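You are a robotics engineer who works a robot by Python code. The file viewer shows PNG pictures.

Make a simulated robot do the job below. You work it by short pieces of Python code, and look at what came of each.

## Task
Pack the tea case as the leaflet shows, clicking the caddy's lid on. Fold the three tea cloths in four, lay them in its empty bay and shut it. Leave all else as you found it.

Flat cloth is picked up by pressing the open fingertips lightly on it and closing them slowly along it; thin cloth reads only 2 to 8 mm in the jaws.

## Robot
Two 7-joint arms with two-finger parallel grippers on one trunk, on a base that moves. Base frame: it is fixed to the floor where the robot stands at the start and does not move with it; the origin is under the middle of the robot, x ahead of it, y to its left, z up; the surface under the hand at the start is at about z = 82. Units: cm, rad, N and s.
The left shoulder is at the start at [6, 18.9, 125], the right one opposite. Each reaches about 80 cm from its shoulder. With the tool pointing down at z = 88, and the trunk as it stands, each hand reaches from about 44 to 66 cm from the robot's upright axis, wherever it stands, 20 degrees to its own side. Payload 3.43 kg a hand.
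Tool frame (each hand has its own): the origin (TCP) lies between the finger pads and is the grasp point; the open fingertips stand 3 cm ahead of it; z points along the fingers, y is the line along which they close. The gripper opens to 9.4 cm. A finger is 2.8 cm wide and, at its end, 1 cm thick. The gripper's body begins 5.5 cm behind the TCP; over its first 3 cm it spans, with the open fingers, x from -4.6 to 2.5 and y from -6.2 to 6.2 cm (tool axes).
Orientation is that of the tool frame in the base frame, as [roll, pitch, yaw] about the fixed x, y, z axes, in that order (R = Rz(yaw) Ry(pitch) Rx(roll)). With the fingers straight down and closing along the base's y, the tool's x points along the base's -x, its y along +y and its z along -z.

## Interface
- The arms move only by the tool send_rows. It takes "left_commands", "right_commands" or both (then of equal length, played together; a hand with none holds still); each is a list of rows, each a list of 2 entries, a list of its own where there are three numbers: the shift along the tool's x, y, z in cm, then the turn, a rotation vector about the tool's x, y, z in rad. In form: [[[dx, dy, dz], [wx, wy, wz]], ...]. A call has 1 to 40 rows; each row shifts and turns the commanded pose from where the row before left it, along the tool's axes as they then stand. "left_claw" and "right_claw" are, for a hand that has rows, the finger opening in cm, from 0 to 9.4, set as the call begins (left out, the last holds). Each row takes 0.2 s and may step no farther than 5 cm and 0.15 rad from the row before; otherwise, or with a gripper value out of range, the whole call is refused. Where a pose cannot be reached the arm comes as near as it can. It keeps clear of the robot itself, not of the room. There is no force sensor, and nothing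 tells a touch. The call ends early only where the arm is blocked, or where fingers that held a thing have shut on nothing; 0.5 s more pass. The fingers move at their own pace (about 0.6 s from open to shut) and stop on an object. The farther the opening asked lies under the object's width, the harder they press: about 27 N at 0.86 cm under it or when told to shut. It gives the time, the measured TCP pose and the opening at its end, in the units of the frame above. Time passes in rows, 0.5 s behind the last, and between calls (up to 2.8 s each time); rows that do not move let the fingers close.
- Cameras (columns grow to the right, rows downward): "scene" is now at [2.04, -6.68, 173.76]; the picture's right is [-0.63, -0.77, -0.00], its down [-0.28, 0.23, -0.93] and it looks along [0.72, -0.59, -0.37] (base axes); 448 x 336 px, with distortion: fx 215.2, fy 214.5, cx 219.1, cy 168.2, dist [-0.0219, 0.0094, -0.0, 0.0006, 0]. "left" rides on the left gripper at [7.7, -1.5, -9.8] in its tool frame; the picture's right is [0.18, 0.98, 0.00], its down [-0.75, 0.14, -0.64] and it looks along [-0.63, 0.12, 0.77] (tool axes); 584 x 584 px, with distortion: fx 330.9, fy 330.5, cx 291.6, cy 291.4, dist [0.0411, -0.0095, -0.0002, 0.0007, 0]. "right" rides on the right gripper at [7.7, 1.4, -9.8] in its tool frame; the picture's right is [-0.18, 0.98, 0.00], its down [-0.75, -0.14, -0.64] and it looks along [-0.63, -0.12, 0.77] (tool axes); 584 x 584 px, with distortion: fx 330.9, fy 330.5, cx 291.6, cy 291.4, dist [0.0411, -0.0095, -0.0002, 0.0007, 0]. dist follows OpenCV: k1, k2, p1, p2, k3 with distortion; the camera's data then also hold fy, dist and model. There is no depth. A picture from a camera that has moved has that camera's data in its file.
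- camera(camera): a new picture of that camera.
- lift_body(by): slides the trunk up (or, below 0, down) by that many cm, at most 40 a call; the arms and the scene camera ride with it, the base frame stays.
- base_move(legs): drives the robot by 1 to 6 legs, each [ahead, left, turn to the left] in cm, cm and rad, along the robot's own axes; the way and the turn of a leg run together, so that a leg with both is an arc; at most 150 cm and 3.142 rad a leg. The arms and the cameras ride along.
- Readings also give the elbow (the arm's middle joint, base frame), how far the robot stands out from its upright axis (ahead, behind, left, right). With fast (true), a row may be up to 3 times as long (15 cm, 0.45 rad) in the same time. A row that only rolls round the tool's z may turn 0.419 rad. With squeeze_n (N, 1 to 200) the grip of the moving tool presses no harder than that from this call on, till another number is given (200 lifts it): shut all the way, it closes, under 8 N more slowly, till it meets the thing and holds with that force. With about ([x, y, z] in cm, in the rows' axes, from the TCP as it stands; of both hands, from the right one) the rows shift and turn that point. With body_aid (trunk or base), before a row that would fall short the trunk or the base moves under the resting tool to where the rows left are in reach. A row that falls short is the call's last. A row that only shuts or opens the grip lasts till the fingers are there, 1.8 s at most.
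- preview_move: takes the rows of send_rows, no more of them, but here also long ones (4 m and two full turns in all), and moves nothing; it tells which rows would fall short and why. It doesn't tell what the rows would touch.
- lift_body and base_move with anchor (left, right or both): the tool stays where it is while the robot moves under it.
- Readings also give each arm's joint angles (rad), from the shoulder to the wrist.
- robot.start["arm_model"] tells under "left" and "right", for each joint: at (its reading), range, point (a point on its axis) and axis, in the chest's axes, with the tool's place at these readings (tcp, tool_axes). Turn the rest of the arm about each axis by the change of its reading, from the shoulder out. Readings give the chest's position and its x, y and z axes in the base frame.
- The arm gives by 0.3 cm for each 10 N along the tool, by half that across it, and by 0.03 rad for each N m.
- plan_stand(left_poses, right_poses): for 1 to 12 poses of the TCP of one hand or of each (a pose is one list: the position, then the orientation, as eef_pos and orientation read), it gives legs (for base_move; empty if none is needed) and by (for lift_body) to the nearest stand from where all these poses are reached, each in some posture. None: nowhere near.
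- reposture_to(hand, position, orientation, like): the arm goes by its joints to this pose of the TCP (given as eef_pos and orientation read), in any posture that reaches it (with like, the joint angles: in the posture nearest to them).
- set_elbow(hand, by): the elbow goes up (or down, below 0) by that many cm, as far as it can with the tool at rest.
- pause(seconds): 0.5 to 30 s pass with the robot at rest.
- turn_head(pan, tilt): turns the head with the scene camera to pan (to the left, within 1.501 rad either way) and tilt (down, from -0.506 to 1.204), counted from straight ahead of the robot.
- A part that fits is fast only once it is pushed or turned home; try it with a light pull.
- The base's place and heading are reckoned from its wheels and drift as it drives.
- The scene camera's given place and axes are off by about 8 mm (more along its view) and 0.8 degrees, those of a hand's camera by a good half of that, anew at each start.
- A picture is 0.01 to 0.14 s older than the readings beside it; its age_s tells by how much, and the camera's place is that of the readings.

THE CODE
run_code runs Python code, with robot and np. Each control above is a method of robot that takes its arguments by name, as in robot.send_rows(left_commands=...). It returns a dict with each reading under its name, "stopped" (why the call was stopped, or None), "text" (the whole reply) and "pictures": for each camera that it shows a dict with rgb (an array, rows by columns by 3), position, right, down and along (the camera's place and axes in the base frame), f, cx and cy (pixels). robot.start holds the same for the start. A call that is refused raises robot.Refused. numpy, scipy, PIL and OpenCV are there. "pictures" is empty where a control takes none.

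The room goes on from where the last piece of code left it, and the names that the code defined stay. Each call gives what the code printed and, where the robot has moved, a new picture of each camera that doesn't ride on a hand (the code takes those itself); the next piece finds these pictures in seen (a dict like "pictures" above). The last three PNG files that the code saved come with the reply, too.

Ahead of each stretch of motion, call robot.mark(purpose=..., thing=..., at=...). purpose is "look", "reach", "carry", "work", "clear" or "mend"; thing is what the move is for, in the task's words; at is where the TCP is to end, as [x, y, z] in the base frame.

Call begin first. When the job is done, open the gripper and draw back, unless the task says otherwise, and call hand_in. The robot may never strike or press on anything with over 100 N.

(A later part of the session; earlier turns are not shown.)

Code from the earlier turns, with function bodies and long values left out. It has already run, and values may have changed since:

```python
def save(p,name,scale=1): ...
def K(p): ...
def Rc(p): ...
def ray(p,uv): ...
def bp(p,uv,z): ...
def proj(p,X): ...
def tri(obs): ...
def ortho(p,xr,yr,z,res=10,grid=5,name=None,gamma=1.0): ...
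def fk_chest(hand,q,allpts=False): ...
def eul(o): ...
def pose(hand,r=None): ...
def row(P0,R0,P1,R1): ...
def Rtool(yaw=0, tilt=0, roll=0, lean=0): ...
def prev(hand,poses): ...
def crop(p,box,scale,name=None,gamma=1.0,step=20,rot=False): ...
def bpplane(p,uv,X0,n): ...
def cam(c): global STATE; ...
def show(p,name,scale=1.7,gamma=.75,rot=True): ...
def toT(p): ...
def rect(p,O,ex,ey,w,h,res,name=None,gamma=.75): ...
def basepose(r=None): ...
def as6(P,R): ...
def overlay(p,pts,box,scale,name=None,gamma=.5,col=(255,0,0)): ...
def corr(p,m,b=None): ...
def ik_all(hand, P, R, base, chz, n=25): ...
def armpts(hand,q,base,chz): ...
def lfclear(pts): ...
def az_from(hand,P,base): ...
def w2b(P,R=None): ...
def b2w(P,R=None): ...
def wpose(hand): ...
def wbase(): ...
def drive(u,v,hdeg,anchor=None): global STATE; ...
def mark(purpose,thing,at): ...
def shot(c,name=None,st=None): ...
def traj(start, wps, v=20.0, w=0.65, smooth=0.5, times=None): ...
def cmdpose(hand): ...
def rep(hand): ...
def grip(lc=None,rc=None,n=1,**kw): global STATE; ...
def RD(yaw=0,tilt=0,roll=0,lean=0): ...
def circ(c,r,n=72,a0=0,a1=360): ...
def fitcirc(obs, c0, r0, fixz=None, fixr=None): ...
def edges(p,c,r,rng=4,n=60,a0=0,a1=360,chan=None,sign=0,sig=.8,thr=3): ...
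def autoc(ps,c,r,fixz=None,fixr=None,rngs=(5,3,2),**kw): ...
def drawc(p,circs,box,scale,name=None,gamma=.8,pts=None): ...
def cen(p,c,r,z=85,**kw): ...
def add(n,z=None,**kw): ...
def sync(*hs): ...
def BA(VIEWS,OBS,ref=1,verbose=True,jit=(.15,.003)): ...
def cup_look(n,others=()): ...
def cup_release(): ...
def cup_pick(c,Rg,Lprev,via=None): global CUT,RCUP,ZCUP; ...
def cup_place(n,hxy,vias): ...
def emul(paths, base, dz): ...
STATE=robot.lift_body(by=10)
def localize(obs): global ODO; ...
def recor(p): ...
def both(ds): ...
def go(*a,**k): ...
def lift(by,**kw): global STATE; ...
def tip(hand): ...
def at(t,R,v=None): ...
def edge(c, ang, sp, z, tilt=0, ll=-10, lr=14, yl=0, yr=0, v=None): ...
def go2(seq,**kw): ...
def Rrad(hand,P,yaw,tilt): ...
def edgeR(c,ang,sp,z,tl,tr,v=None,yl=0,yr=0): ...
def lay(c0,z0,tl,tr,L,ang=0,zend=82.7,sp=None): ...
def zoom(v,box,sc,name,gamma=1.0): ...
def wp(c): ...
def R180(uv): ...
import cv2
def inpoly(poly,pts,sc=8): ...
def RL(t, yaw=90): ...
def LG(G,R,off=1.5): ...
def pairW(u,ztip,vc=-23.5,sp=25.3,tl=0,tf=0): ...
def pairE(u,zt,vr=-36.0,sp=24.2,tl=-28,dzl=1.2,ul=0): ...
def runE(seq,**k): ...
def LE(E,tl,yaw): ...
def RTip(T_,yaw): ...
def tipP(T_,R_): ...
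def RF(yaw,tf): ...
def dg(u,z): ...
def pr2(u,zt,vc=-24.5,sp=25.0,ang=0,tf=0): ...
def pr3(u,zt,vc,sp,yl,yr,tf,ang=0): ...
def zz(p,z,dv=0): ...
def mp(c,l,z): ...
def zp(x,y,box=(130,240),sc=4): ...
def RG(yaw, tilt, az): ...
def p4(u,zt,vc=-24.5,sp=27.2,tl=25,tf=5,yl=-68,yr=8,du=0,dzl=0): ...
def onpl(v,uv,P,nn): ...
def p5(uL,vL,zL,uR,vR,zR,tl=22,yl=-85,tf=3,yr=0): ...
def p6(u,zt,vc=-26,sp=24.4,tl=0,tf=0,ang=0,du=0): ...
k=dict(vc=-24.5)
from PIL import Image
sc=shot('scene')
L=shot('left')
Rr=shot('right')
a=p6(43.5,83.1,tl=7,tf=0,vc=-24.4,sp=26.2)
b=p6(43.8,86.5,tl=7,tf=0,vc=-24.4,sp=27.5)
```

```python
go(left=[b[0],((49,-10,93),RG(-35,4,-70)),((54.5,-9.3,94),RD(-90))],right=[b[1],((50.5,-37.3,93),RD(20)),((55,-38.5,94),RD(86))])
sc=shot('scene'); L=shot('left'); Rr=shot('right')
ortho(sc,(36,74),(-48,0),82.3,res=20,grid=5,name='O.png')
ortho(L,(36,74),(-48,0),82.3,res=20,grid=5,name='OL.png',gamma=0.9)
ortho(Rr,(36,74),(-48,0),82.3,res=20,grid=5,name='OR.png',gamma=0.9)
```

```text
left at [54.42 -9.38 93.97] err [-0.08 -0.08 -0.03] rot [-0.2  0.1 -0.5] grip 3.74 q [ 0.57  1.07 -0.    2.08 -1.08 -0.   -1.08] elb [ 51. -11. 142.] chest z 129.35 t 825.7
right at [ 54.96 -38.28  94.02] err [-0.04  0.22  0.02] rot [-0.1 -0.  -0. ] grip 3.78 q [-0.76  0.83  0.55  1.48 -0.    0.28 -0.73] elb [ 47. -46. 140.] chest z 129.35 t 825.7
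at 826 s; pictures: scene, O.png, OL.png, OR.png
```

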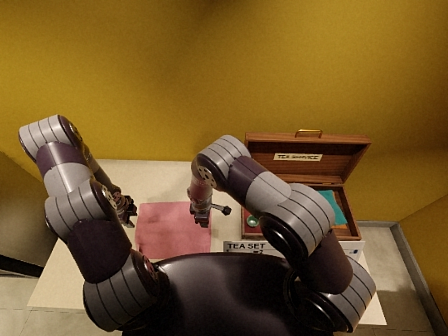

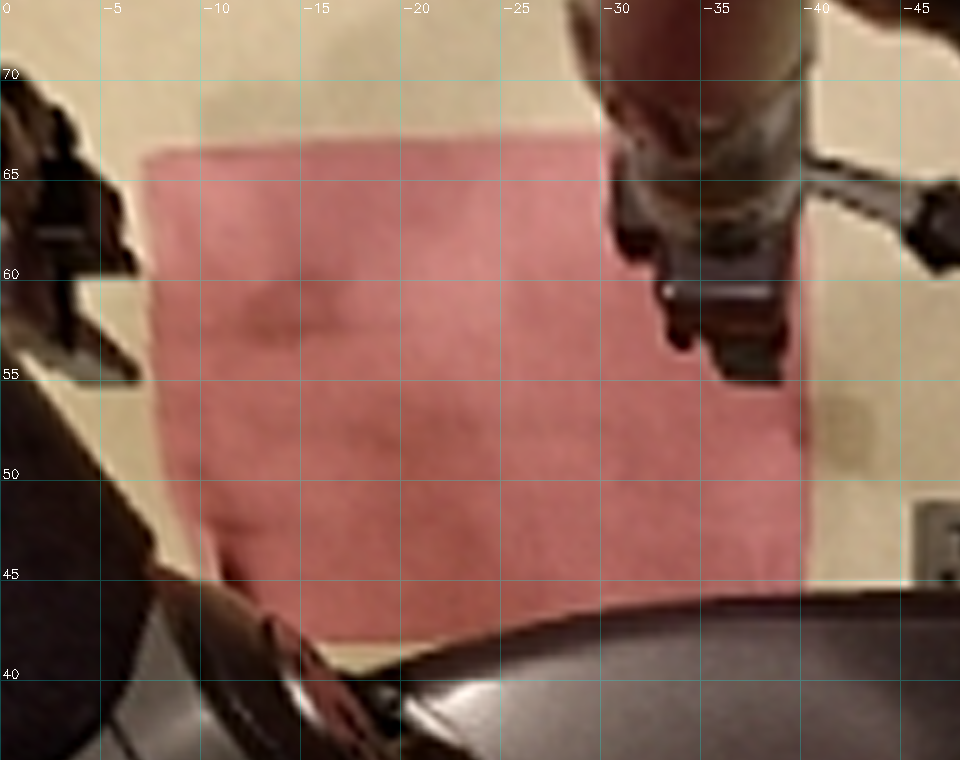

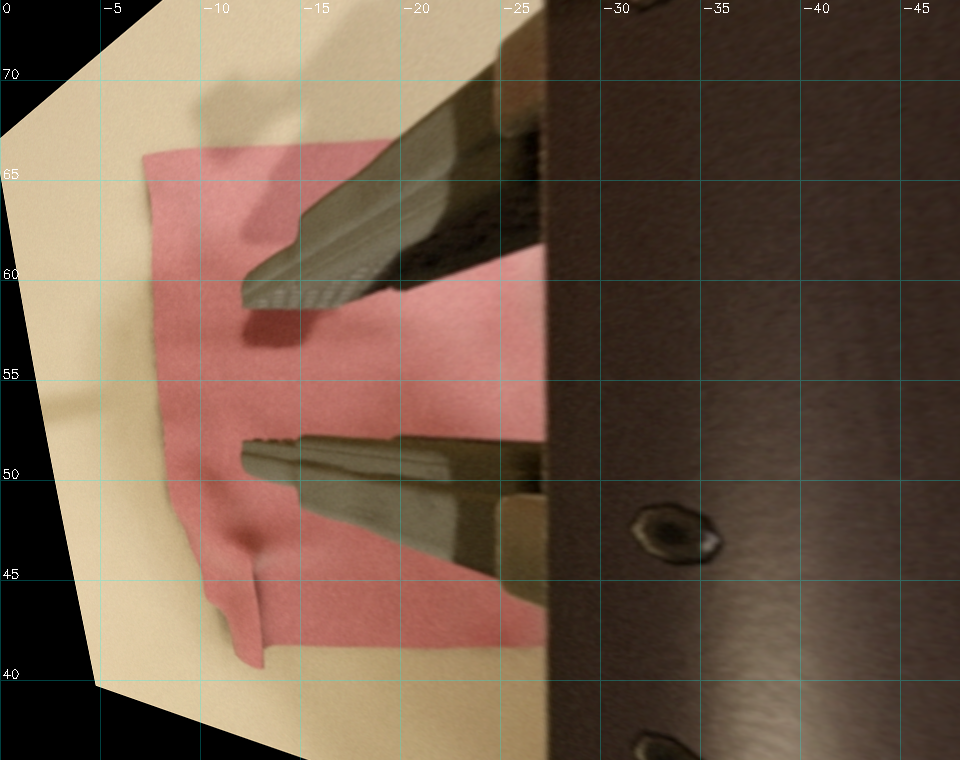

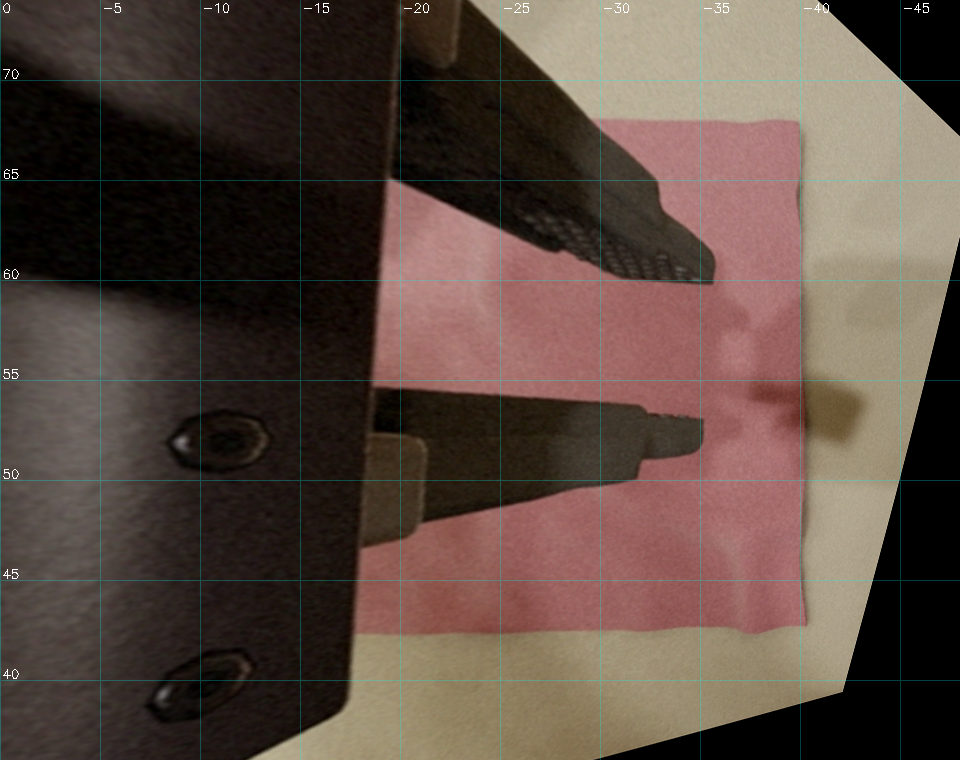

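```python
show(L,'L.png',1.5,0.85)
uv=proj(L,np.array([[43.5,-11.5,83]]))[0]; print(uv)
x,y=map(int,uv)
crop(L,(max(0,x-90),max(0,y-90),min(584,x+90),min(584,y+90)),5,'Z.png',0.85)
uv=proj(sc,np.array([[43.5,-11.5,83]]))[0]; x,y=map(int,uv)
crop(sc,(x-25,y-30,x+25,y+20),16,'Z2.png',0.9,step=10)
```

```text
[105.18125387 163.16063047]
at 826 s; pictures: L.png, Z.png, Z2.png
```

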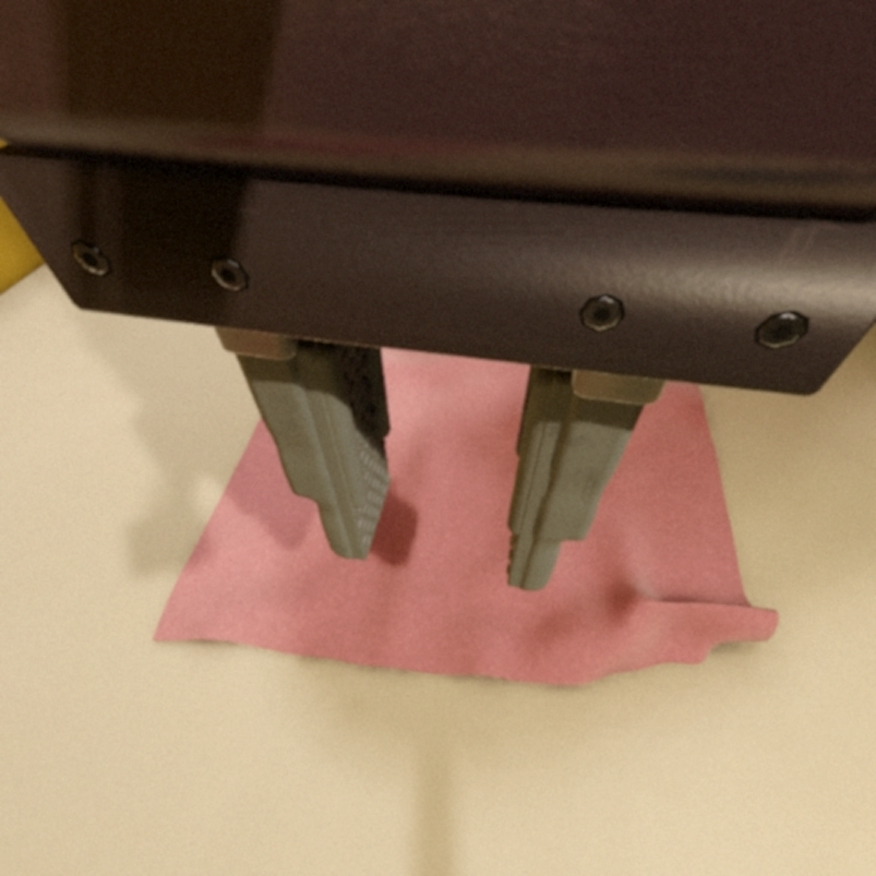

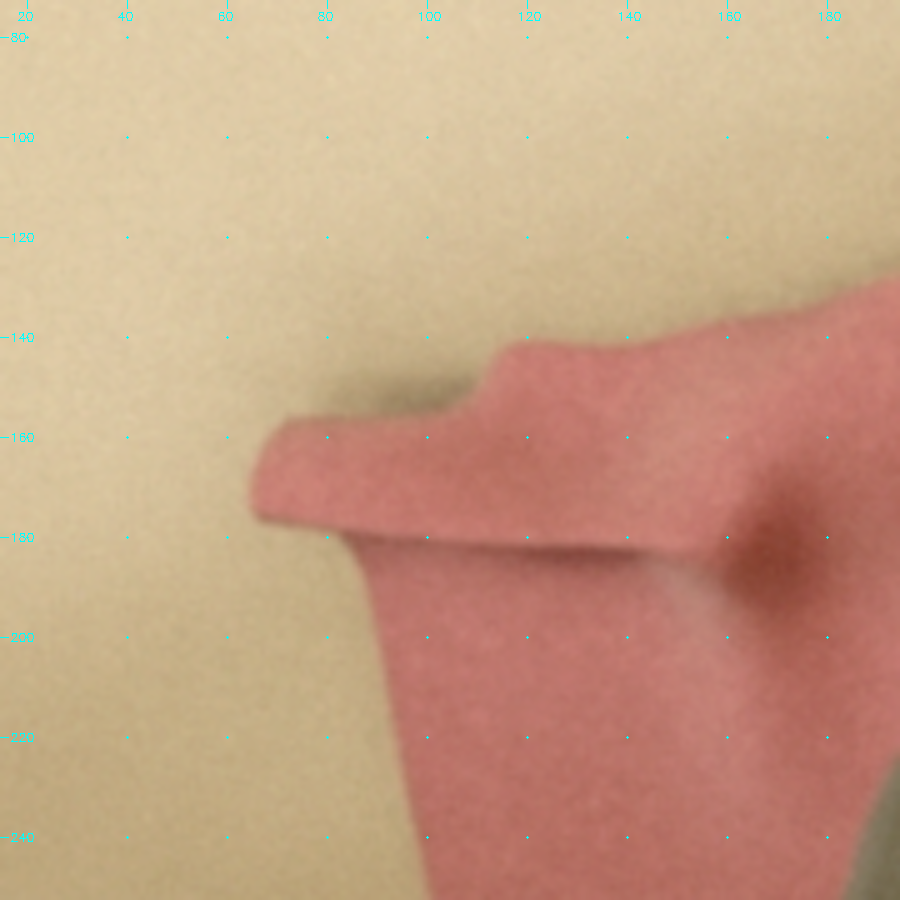

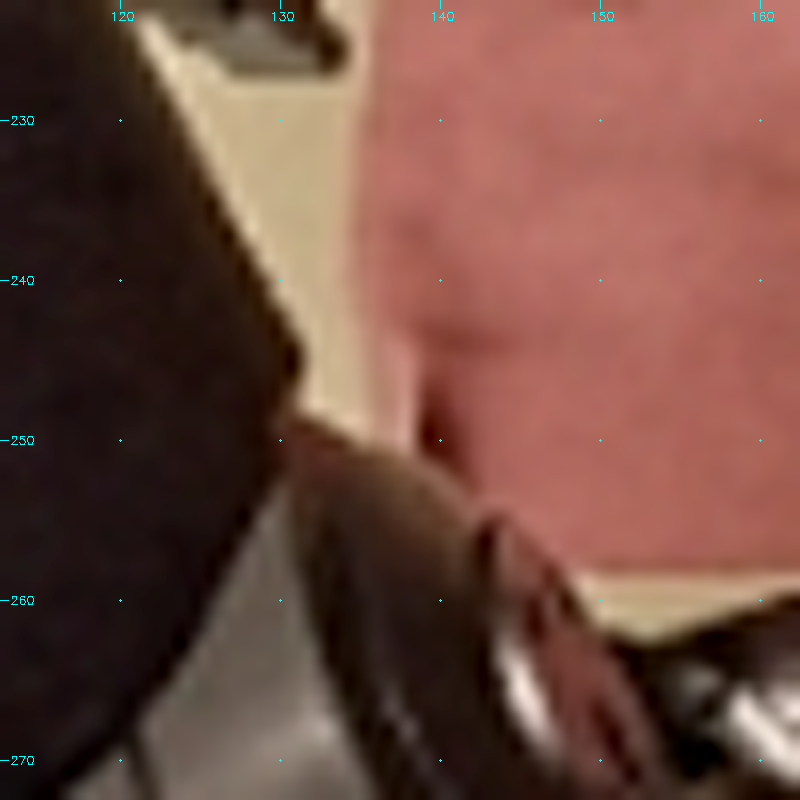

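```python
RLm=RD(-87.2); RRm=RD(92.8)
PLm=np.array([53.95,-9.75,85.0]); PRm=np.array([55.3,-38.55,85.0])
mark('reach','pink tea cloth',PRm)
go(left=[(PLm+[0,0,2.5],RLm),(PLm,RLm,4)],right=[(PRm+[0,0,2.5],RRm),(PRm,RRm,4)],v=12)
L0=shot('left'); R0=shot('right')
grip(0,0,squeeze_n=7.5)
print(STATE['left_grip_width'],STATE['right_grip_width'])
L=shot('left'); Rr=shot('right')
im=np.vstack([np.hstack([L0['rgb'][::-1,::-1],R0['rgb'][::-1,::-1]]),np.hstack([L['rgb'][::-1,::-1],Rr['rgb'][::-1,::-1]])])
Image.fromarray(im).save('G.png')
```

```text
left at [53.89 -9.89 85.32] err [-0.06 -0.14  0.32] rot [-0.1 -0.1 -0.2] grip 3.74 q [ 0.57  1.    0.68  1.46 -1.04 -0.   -1.05] elb [ 51. -12. 133.] chest z 129.41 t 827.7
right at [ 55.27 -38.33  85.26] err [-0.03  0.22  0.26] rot [-0.1 -0.3 -0. ] grip 3.76 q [-0.75  1.12  0.54  1.26 -0.02  0.22 -0.84] elb [ 48. -45. 132.] chest z 129.41 t 827.7
left at [53.94 -9.87 85.29] err [-0.01 -0.12  0.29] rot [ 0.1 -0.  -0.4] grip 0.26 q [ 0.57  1.    0.67  1.47 -1.04  0.   -1.05] elb [ 51. -12. 133.] chest z 129.37 t 830.5
right at [ 55.3  -38.33  85.26] err [-0.    0.22  0.26] rot [ 0. -0. -0.] grip 0.29 q [-0.75  1.12  0.54  1.26 -0.    0.22 -0.86] elb [ 48. -45. 132.] chest z 129.37 t 830.5
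0.26 0.29
at 831 s; pictures: scene, G.png
```

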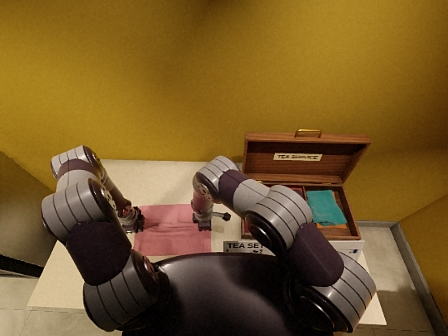

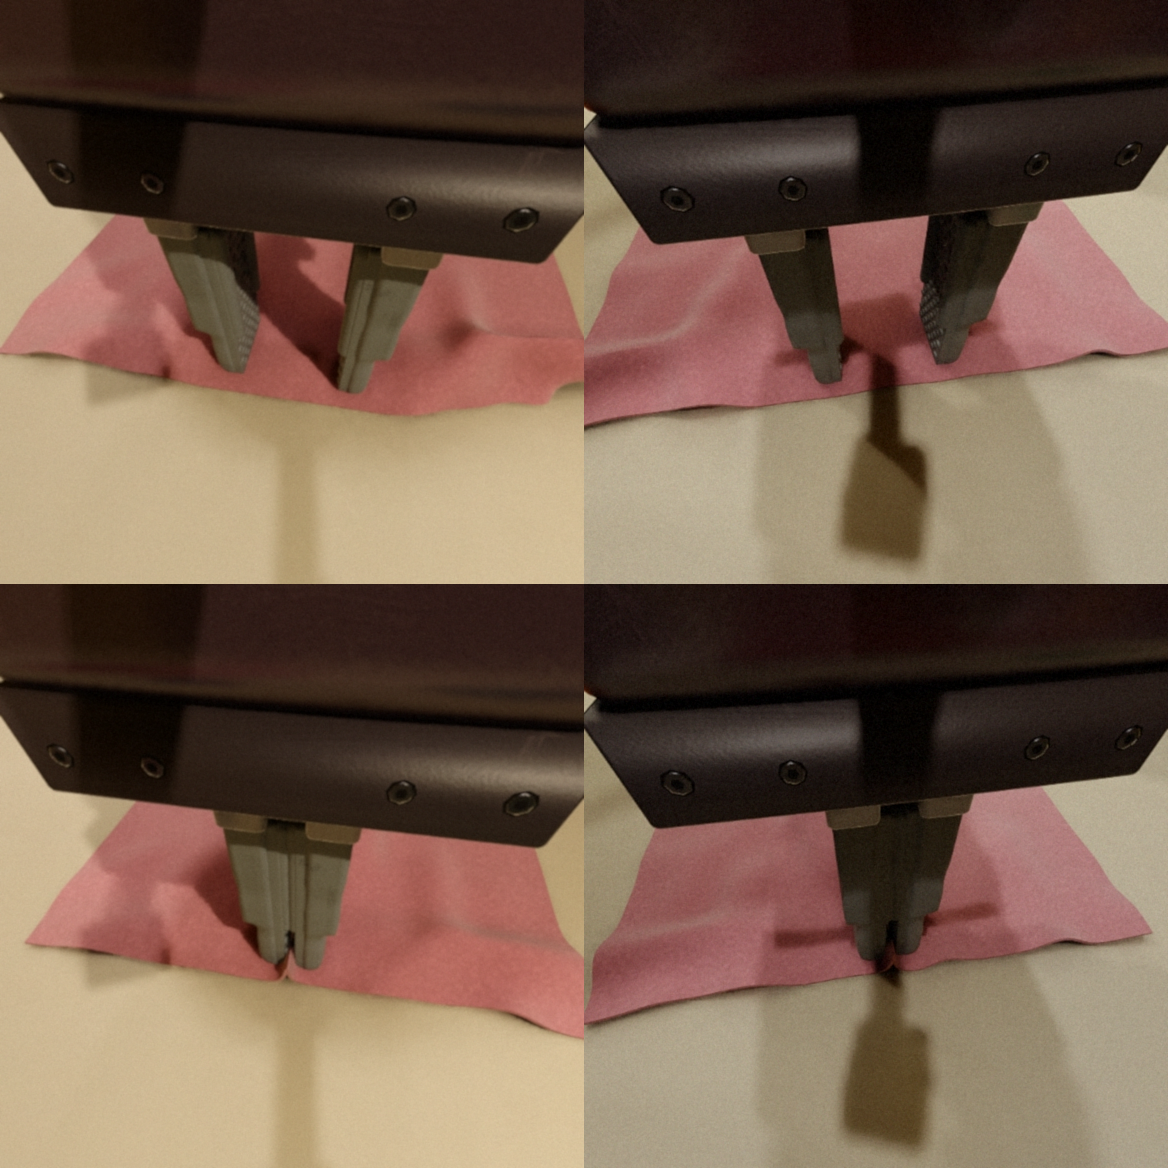

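```python
a=ortho(L,(38,72),(-22,-2),82.3,res=24,grid=2,gamma=0.9)
b=ortho(Rr,(38,72),(-46,-26),82.3,res=24,grid=2,gamma=0.9)
Image.fromarray(np.hstack([a,b])).save('O.png')
sc=shot('scene'); ortho(sc,(36,74),(-48,0),82.3,res=20,grid=5,name='O2.png')
```

```text
at 831 s; pictures: O.png, O2.png
```

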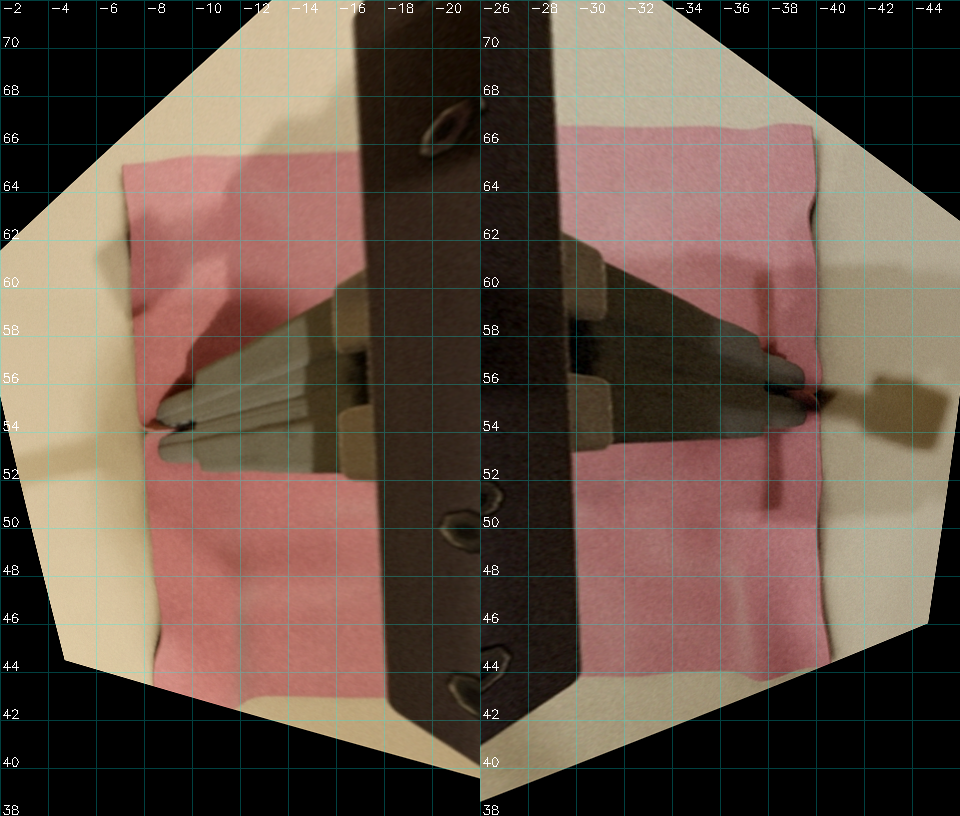

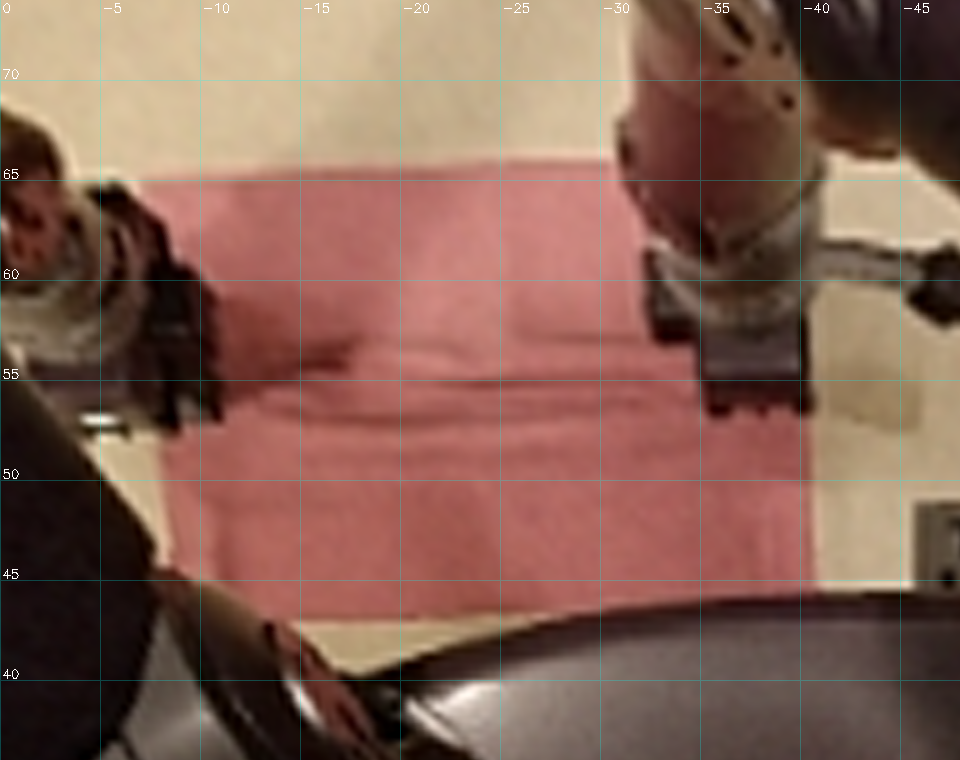

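```python
def pm(u,z,vc,sp=28.95,ang=0):
    d_=np.array([-np.sin(np.radians(ang)),np.cos(np.radians(ang)),0]); c_=np.array([u,vc,z])
    return (c_+d_*sp/2,RD(-90+ang)),(c_-d_*sp/2,RD(90+ang))
mark('work','pink tea cloth',(51.6,-42,98.8))
runE([pm(54.62,85.5,-24.15,28.83,2.7)],v=2,lc=0,rc=0,squeeze_n=20,hold=2)
runE([pm(54.4,90,-24.3,28.9,2.4),pm(53,95.5,-25.8,29.0,1.2),pm(51.6,98.8,-27.5,29.0,0)],v=8,hold=2)
sc=shot('scene'); L=shot('left'); Rr=shot('right')
Image.fromarray(np.hstack([L['rgb'][::-1,::-1],Rr['rgb'][::-1,::-1]])).save('G.png')
ortho(sc,(36,74),(-48,0),82.3,res=20,grid=5,name='O2.png')
```

```text
left at [53.91 -9.85 85.43] err [-0.03 -0.1  -0.07] rot [ 0.  -0.  -0.3] grip 0.24 q [ 0.57  0.98  0.69  1.46 -1.04  0.   -1.05] elb [ 51. -12. 133.] chest z 129.36 t 831.8
right at [ 55.29 -38.34  85.5 ] err [-0.01  0.21  0.  ] rot [-0.1 -0.   0.2] grip 0.26 q [-0.75  1.11  0.54  1.28 -0.01  0.22 -0.86] elb [ 48. -45. 132.] chest z 129.36 t 831.8
left at [ 51.5  -13.15  98.74] err [-0.1  -0.15 -0.06] rot [-0.1  0.1 -0.2] grip 0.24 q [ 0.52  0.62  0.48  2.04 -1.04  0.   -1.05] elb [ 48. -15. 146.] chest z 129.36 t 834.7
right at [ 51.62 -41.82  98.81] err [0.02 0.18 0.01] rot [-0.  -0.2 -0. ] grip 0.26 q [-0.75  0.58  0.62  1.73 -0.01  0.2  -0.8 ] elb [ 45. -48. 145.] chest z 129.36 t 834.7
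at 835 s; pictures: scene, G.png, O2.png
```

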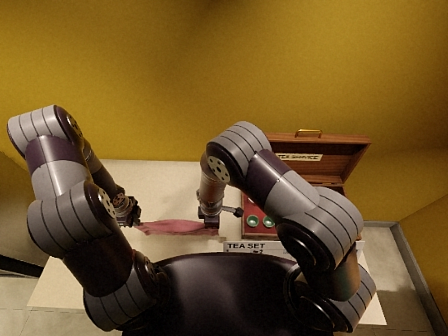

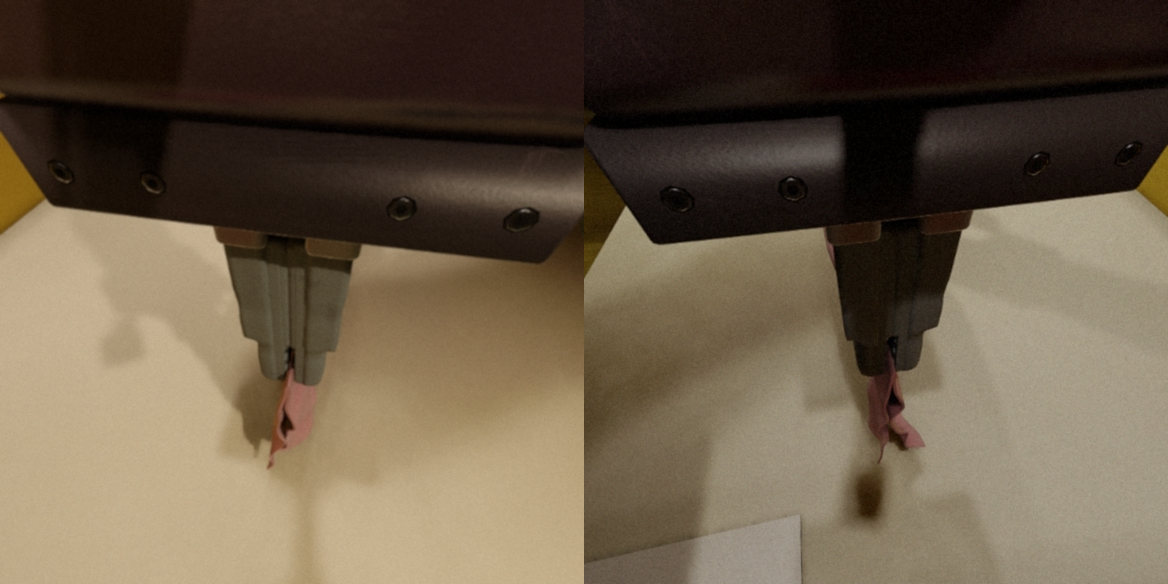

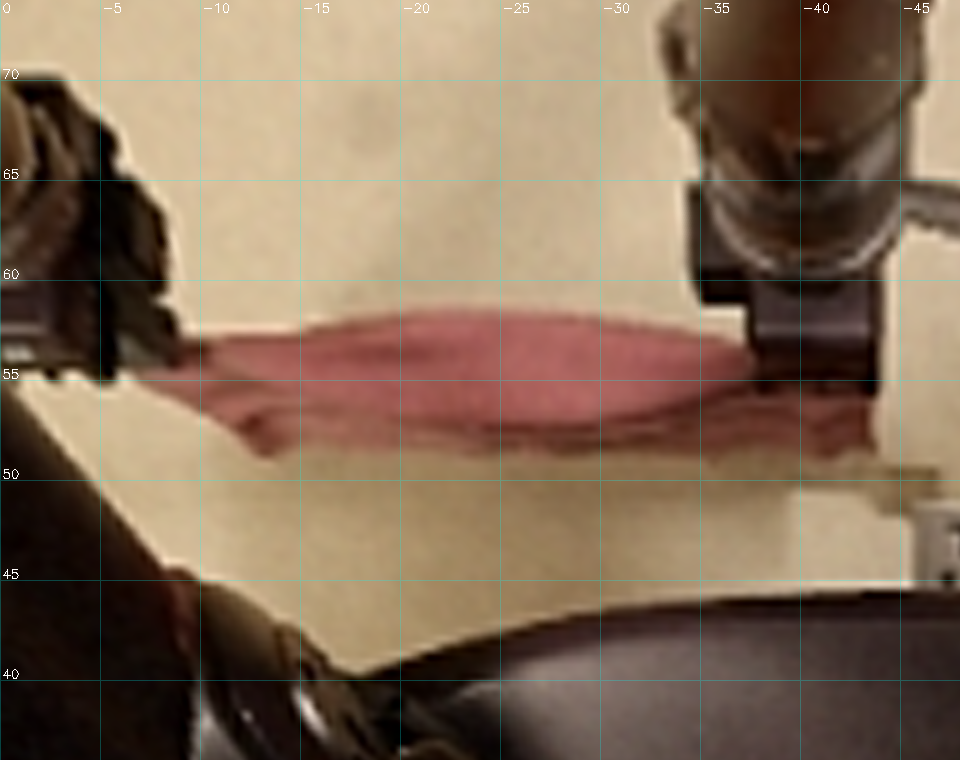

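```python
a=zoom(L,(220,350,370,500),5,None,0.8) if False else None
def z2(p,box,s,g=0.8):
    im=p['rgb'][::-1,::-1][box[1]:box[3],box[0]:box[2]]
    im=cv2.resize(im,None,fx=s,fy=s,interpolation=cv2.INTER_CUBIC)
    return (255*(im/255.)**g).astype(np.uint8)
Image.fromarray(np.hstack([z2(L,(230,350,350,490),5),z2(Rr,(250,350,370,490),5)])).save('Z.png')
for nm,p,uv in (('Lfar',L,(270,468)),('Lnear',L,(290,445)),('Rnear',Rr,(297,462)),('Rfar',Rr,(341,446))):
    print(nm,[np.round(bp(p,R180(uv),z),1) for z in (84,85,86)])
```

```text
Lfar [array([ 52.8, -11.1,  84. ]), array([ 52.7, -10.8,  85. ]), array([ 52.6, -10.6,  86. ])]
Lnear [array([ 51.8, -12.7,  84. ]), array([ 51.7, -12.4,  85. ]), array([ 51.7, -12.1,  86. ])]
Rnear [array([ 51.4, -43.6,  84. ]), array([ 51.4, -43.8,  85. ]), array([ 51.3, -44.1,  86. ])]
Rfar [array([ 54.6, -43.2,  84. ]), array([ 54.4, -43.4,  85. ]), array([ 54.2, -43.7,  86. ])]
at 835 s; pictures: Z.png
```

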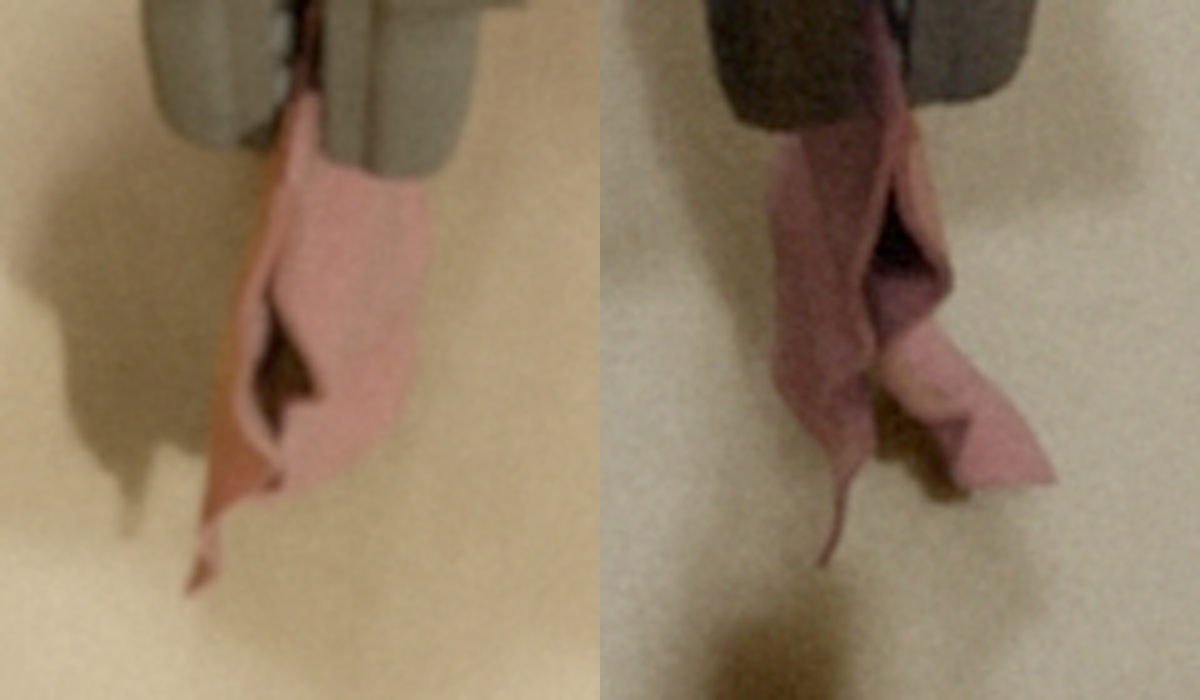

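```python
mark('work','pink tea cloth',(70,-42.3,86))
runE([pm(53.0,96.9,-27.6,29.0),pm(55.5,95.9,-27.7,29.0),pm(58.5,94.8,-27.8,29.0),pm(61.5,92.8,-27.8,29.0)],v=4.5)
sc=shot('scene'); L=shot('left'); Rr=shot('right')
Image.fromarray(np.hstack([L['rgb'][::-1,::-1],Rr['rgb'][::-1,::-1]])).save('G.png')
ortho(sc,(42,78),(-50,-4),82.3,res=20,grid=5,name='O2.png')
```

```text
left at [ 61.47 -13.5   92.71] err [-0.03 -0.2  -0.09] rot [ 0.   0.1 -0.2] grip 0.24 q [ 0.38  1.24 -0.21  1.98 -0.    0.12 -1.95] elb [ 55. -16. 140.] chest z 129.46 t 839.3
right at [ 61.42 -42.16  92.79] err [-0.08  0.14 -0.01] rot [-0.  -0.2 -0. ] grip 0.26 q [-0.58  0.91  0.55  1.34 -0.01  0.35 -0.98] elb [ 51. -49. 138.] chest z 129.46 t 839.3
at 839 s; pictures: scene, G.png, O2.png
```

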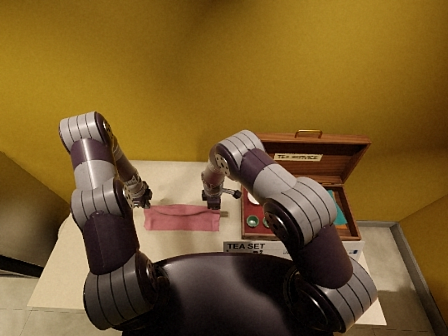

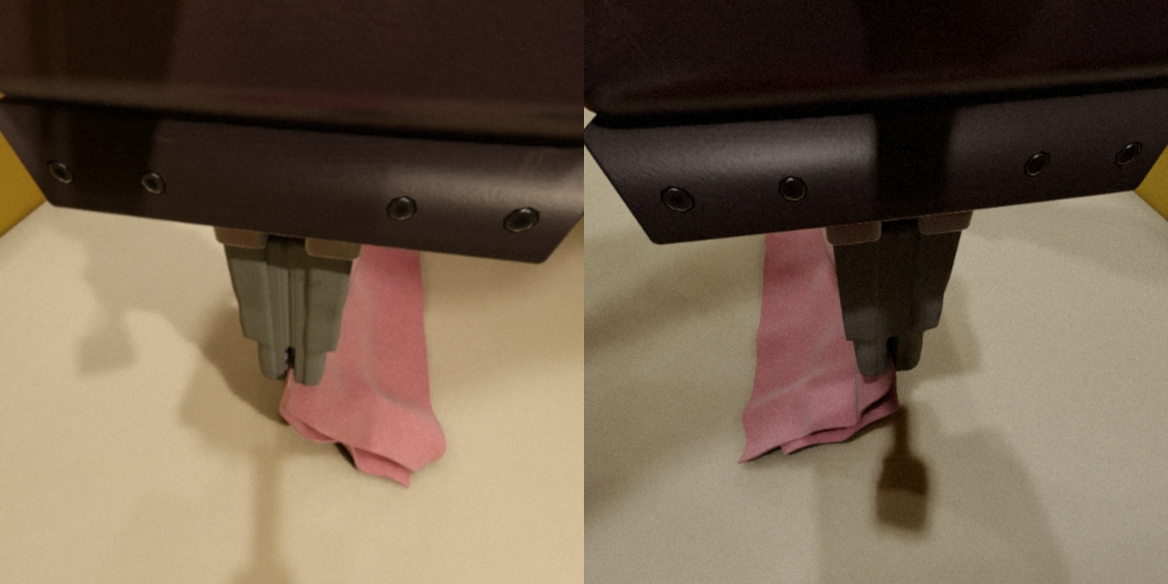

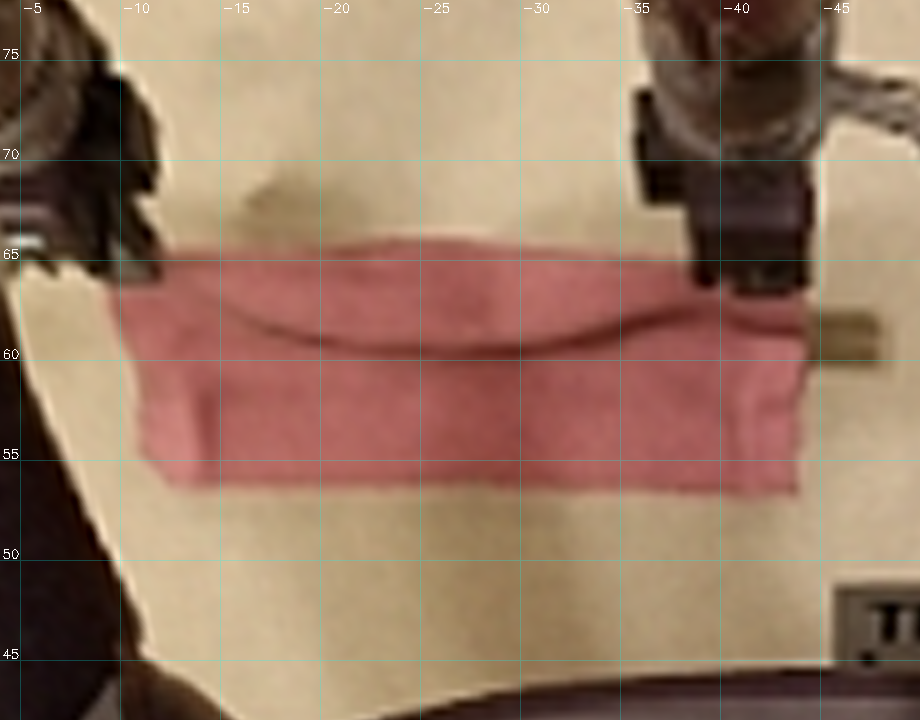

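```python
runE([pm(64.0,90.3,-27.8,29.0),pm(66.0,87.8,-27.8,29.0),pm(67.5,86.1,-27.8,29.0)],v=4.5)
sc=shot('scene'); L=shot('left'); Rr=shot('right')
Image.fromarray(np.hstack([L['rgb'][::-1,::-1],Rr['rgb'][::-1,::-1]])).save('G.png')
ortho(sc,(42,78),(-50,-4),82.3,res=20,grid=5,name='O2.png')
a=ortho(L,(50,74),(-24,-6),82.5,res=28,grid=2,gamma=0.9)
b=ortho(Rr,(50,74),(-49,-31),82.5,res=28,grid=2,gamma=0.9)
Image.fromarray(np.hstack([a,b])).save('O.png')
```

```text
left at [ 67.44 -13.55  86.05] err [-0.06 -0.25 -0.05] rot [ 0.   0.1 -0.2] grip 0.24 q [ 0.32  1.51 -0.24  1.59 -0.    0.28 -1.89] elb [ 57. -17. 132.] chest z 129.46 t 842.3
right at [ 67.48 -42.14  86.1 ] err [-0.02  0.16 -0.  ] rot [-0.  -0.3 -0. ] grip 0.26 q [-0.51  1.28  0.39  0.98 -0.01  0.48 -1.05] elb [ 53. -50. 129.] chest z 129.46 t 842.3
at 842 s; pictures: scene, G.png, O2.png, O.png
```

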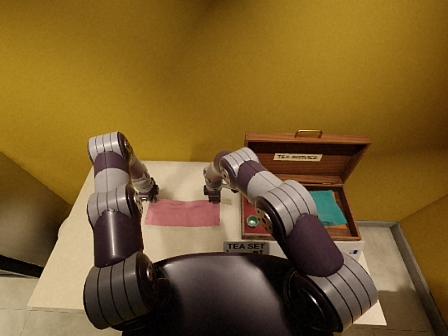

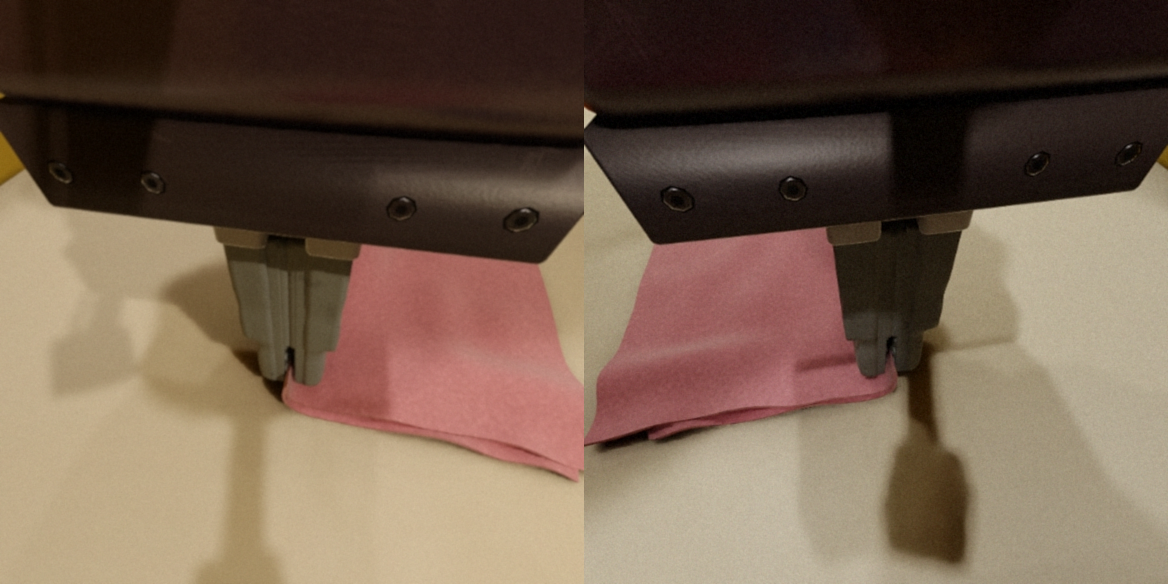

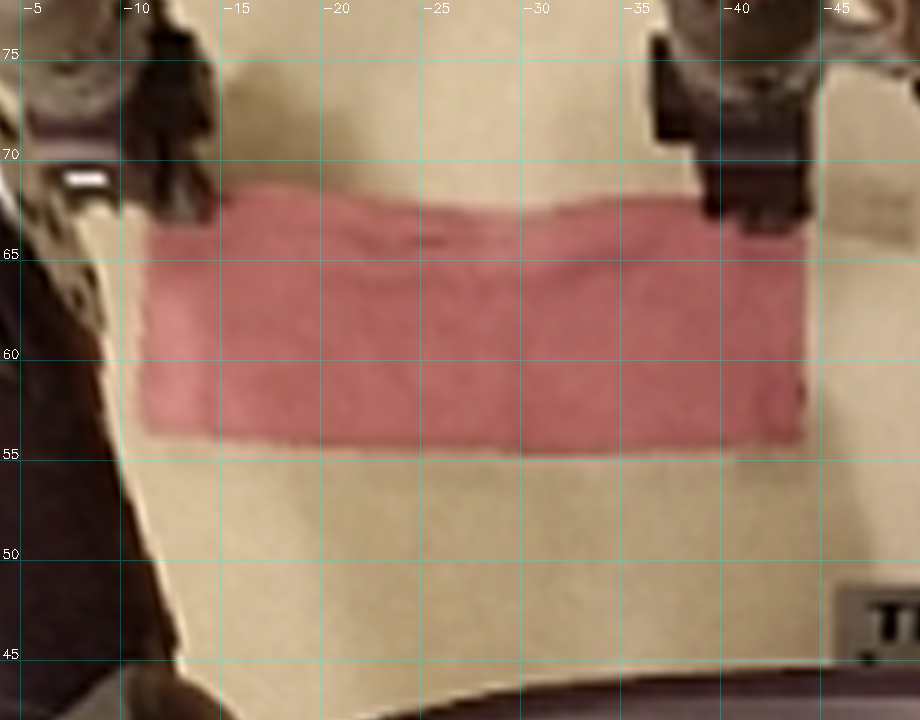

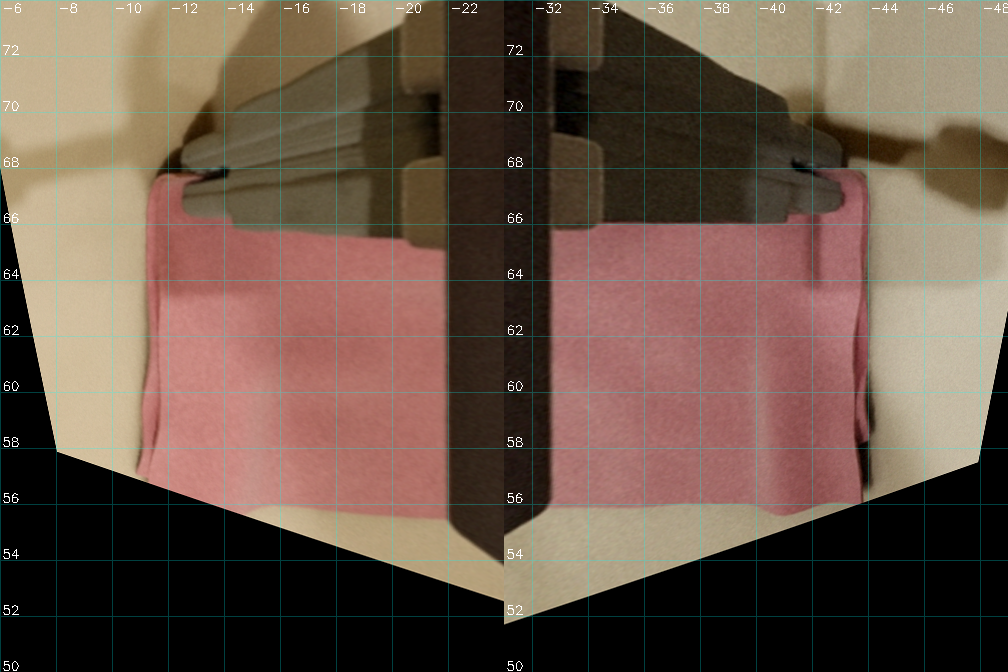

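```python
mark('clear','pink tea cloth',(70.3,-42.3,88))
runE([pm(68.6,86.0,-27.8,29.0),pm(70.2,86.2,-27.8,29.0)],v=4,lc=2.2,rc=2.2,pre=1)
mark('reach','pink tea cloth',(61.8,-27.6,95))
LL=[((70,-12.5,90),RD(-90)),((63,-1,97),RD(-75)),((53,8,101),RD(-55))]
RR=[((70,-42,90),RD(90)),((66,-36,95),RD(50)),((61.8,-27.8,95),RD(0))]
go(left=LL,right=RR,dry=True)
```

```text
left at [ 70.1  -13.56  86.14] err [-0.1  -0.26 -0.06] rot [ 0.   0.1 -0.2] grip 2.16 q [ 0.3   1.56 -0.26  1.47 -0.    0.38 -1.88] elb [ 57. -18. 131.] chest z 129.46 t 844.2
right at [ 70.18 -42.11  86.19] err [-0.02  0.19 -0.01] rot [-0.1 -0.2 -0. ] grip 2.16 q [-0.49  1.37  0.31  0.87 -0.    0.58 -1.08] elb [ 54. -51. 127.] chest z 129.46 t 844.2
PREVIEW 16 rows: every row is in reach
at 844 s; pictures: scene
```

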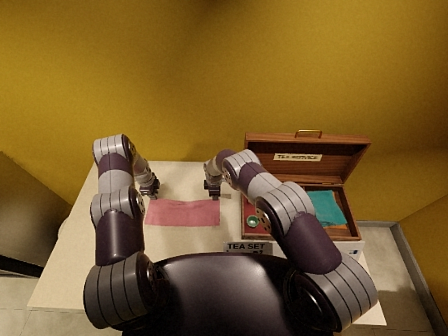

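```python
go(left=LL,right=RR)
sc=shot('scene'); Rr=shot('right')
ortho(sc,(48,76),(-50,-4),82.4,res=22,grid=5,name='O2.png')
ortho(Rr,(48,76),(-50,-4),82.5,res=22,grid=5,name='O.png',gamma=0.9)
show(Rr,'R.png',1.5,0.85)
```

```text
left at [ 53.07   7.93 100.96] err [ 0.07 -0.07 -0.04] rot [-0.3  0.1 -0.5] grip 2.16 q [ 0.93  1.1  -0.24  1.8   0.    0.47 -1.9 ] elb [ 44.  -4. 144.] chest z 129.46 t 847.8
right at [ 61.84 -27.59  95.05] err [0.04 0.21 0.05] rot [-0.1  0.2 -0.1] grip 2.16 q [-0.82  1.17  0.3   0.96  0.    0.72  0.82] elb [ 48. -43. 134.] chest z 129.46 t 847.8
at 848 s; pictures: scene, O2.png, O.png, R.png
```

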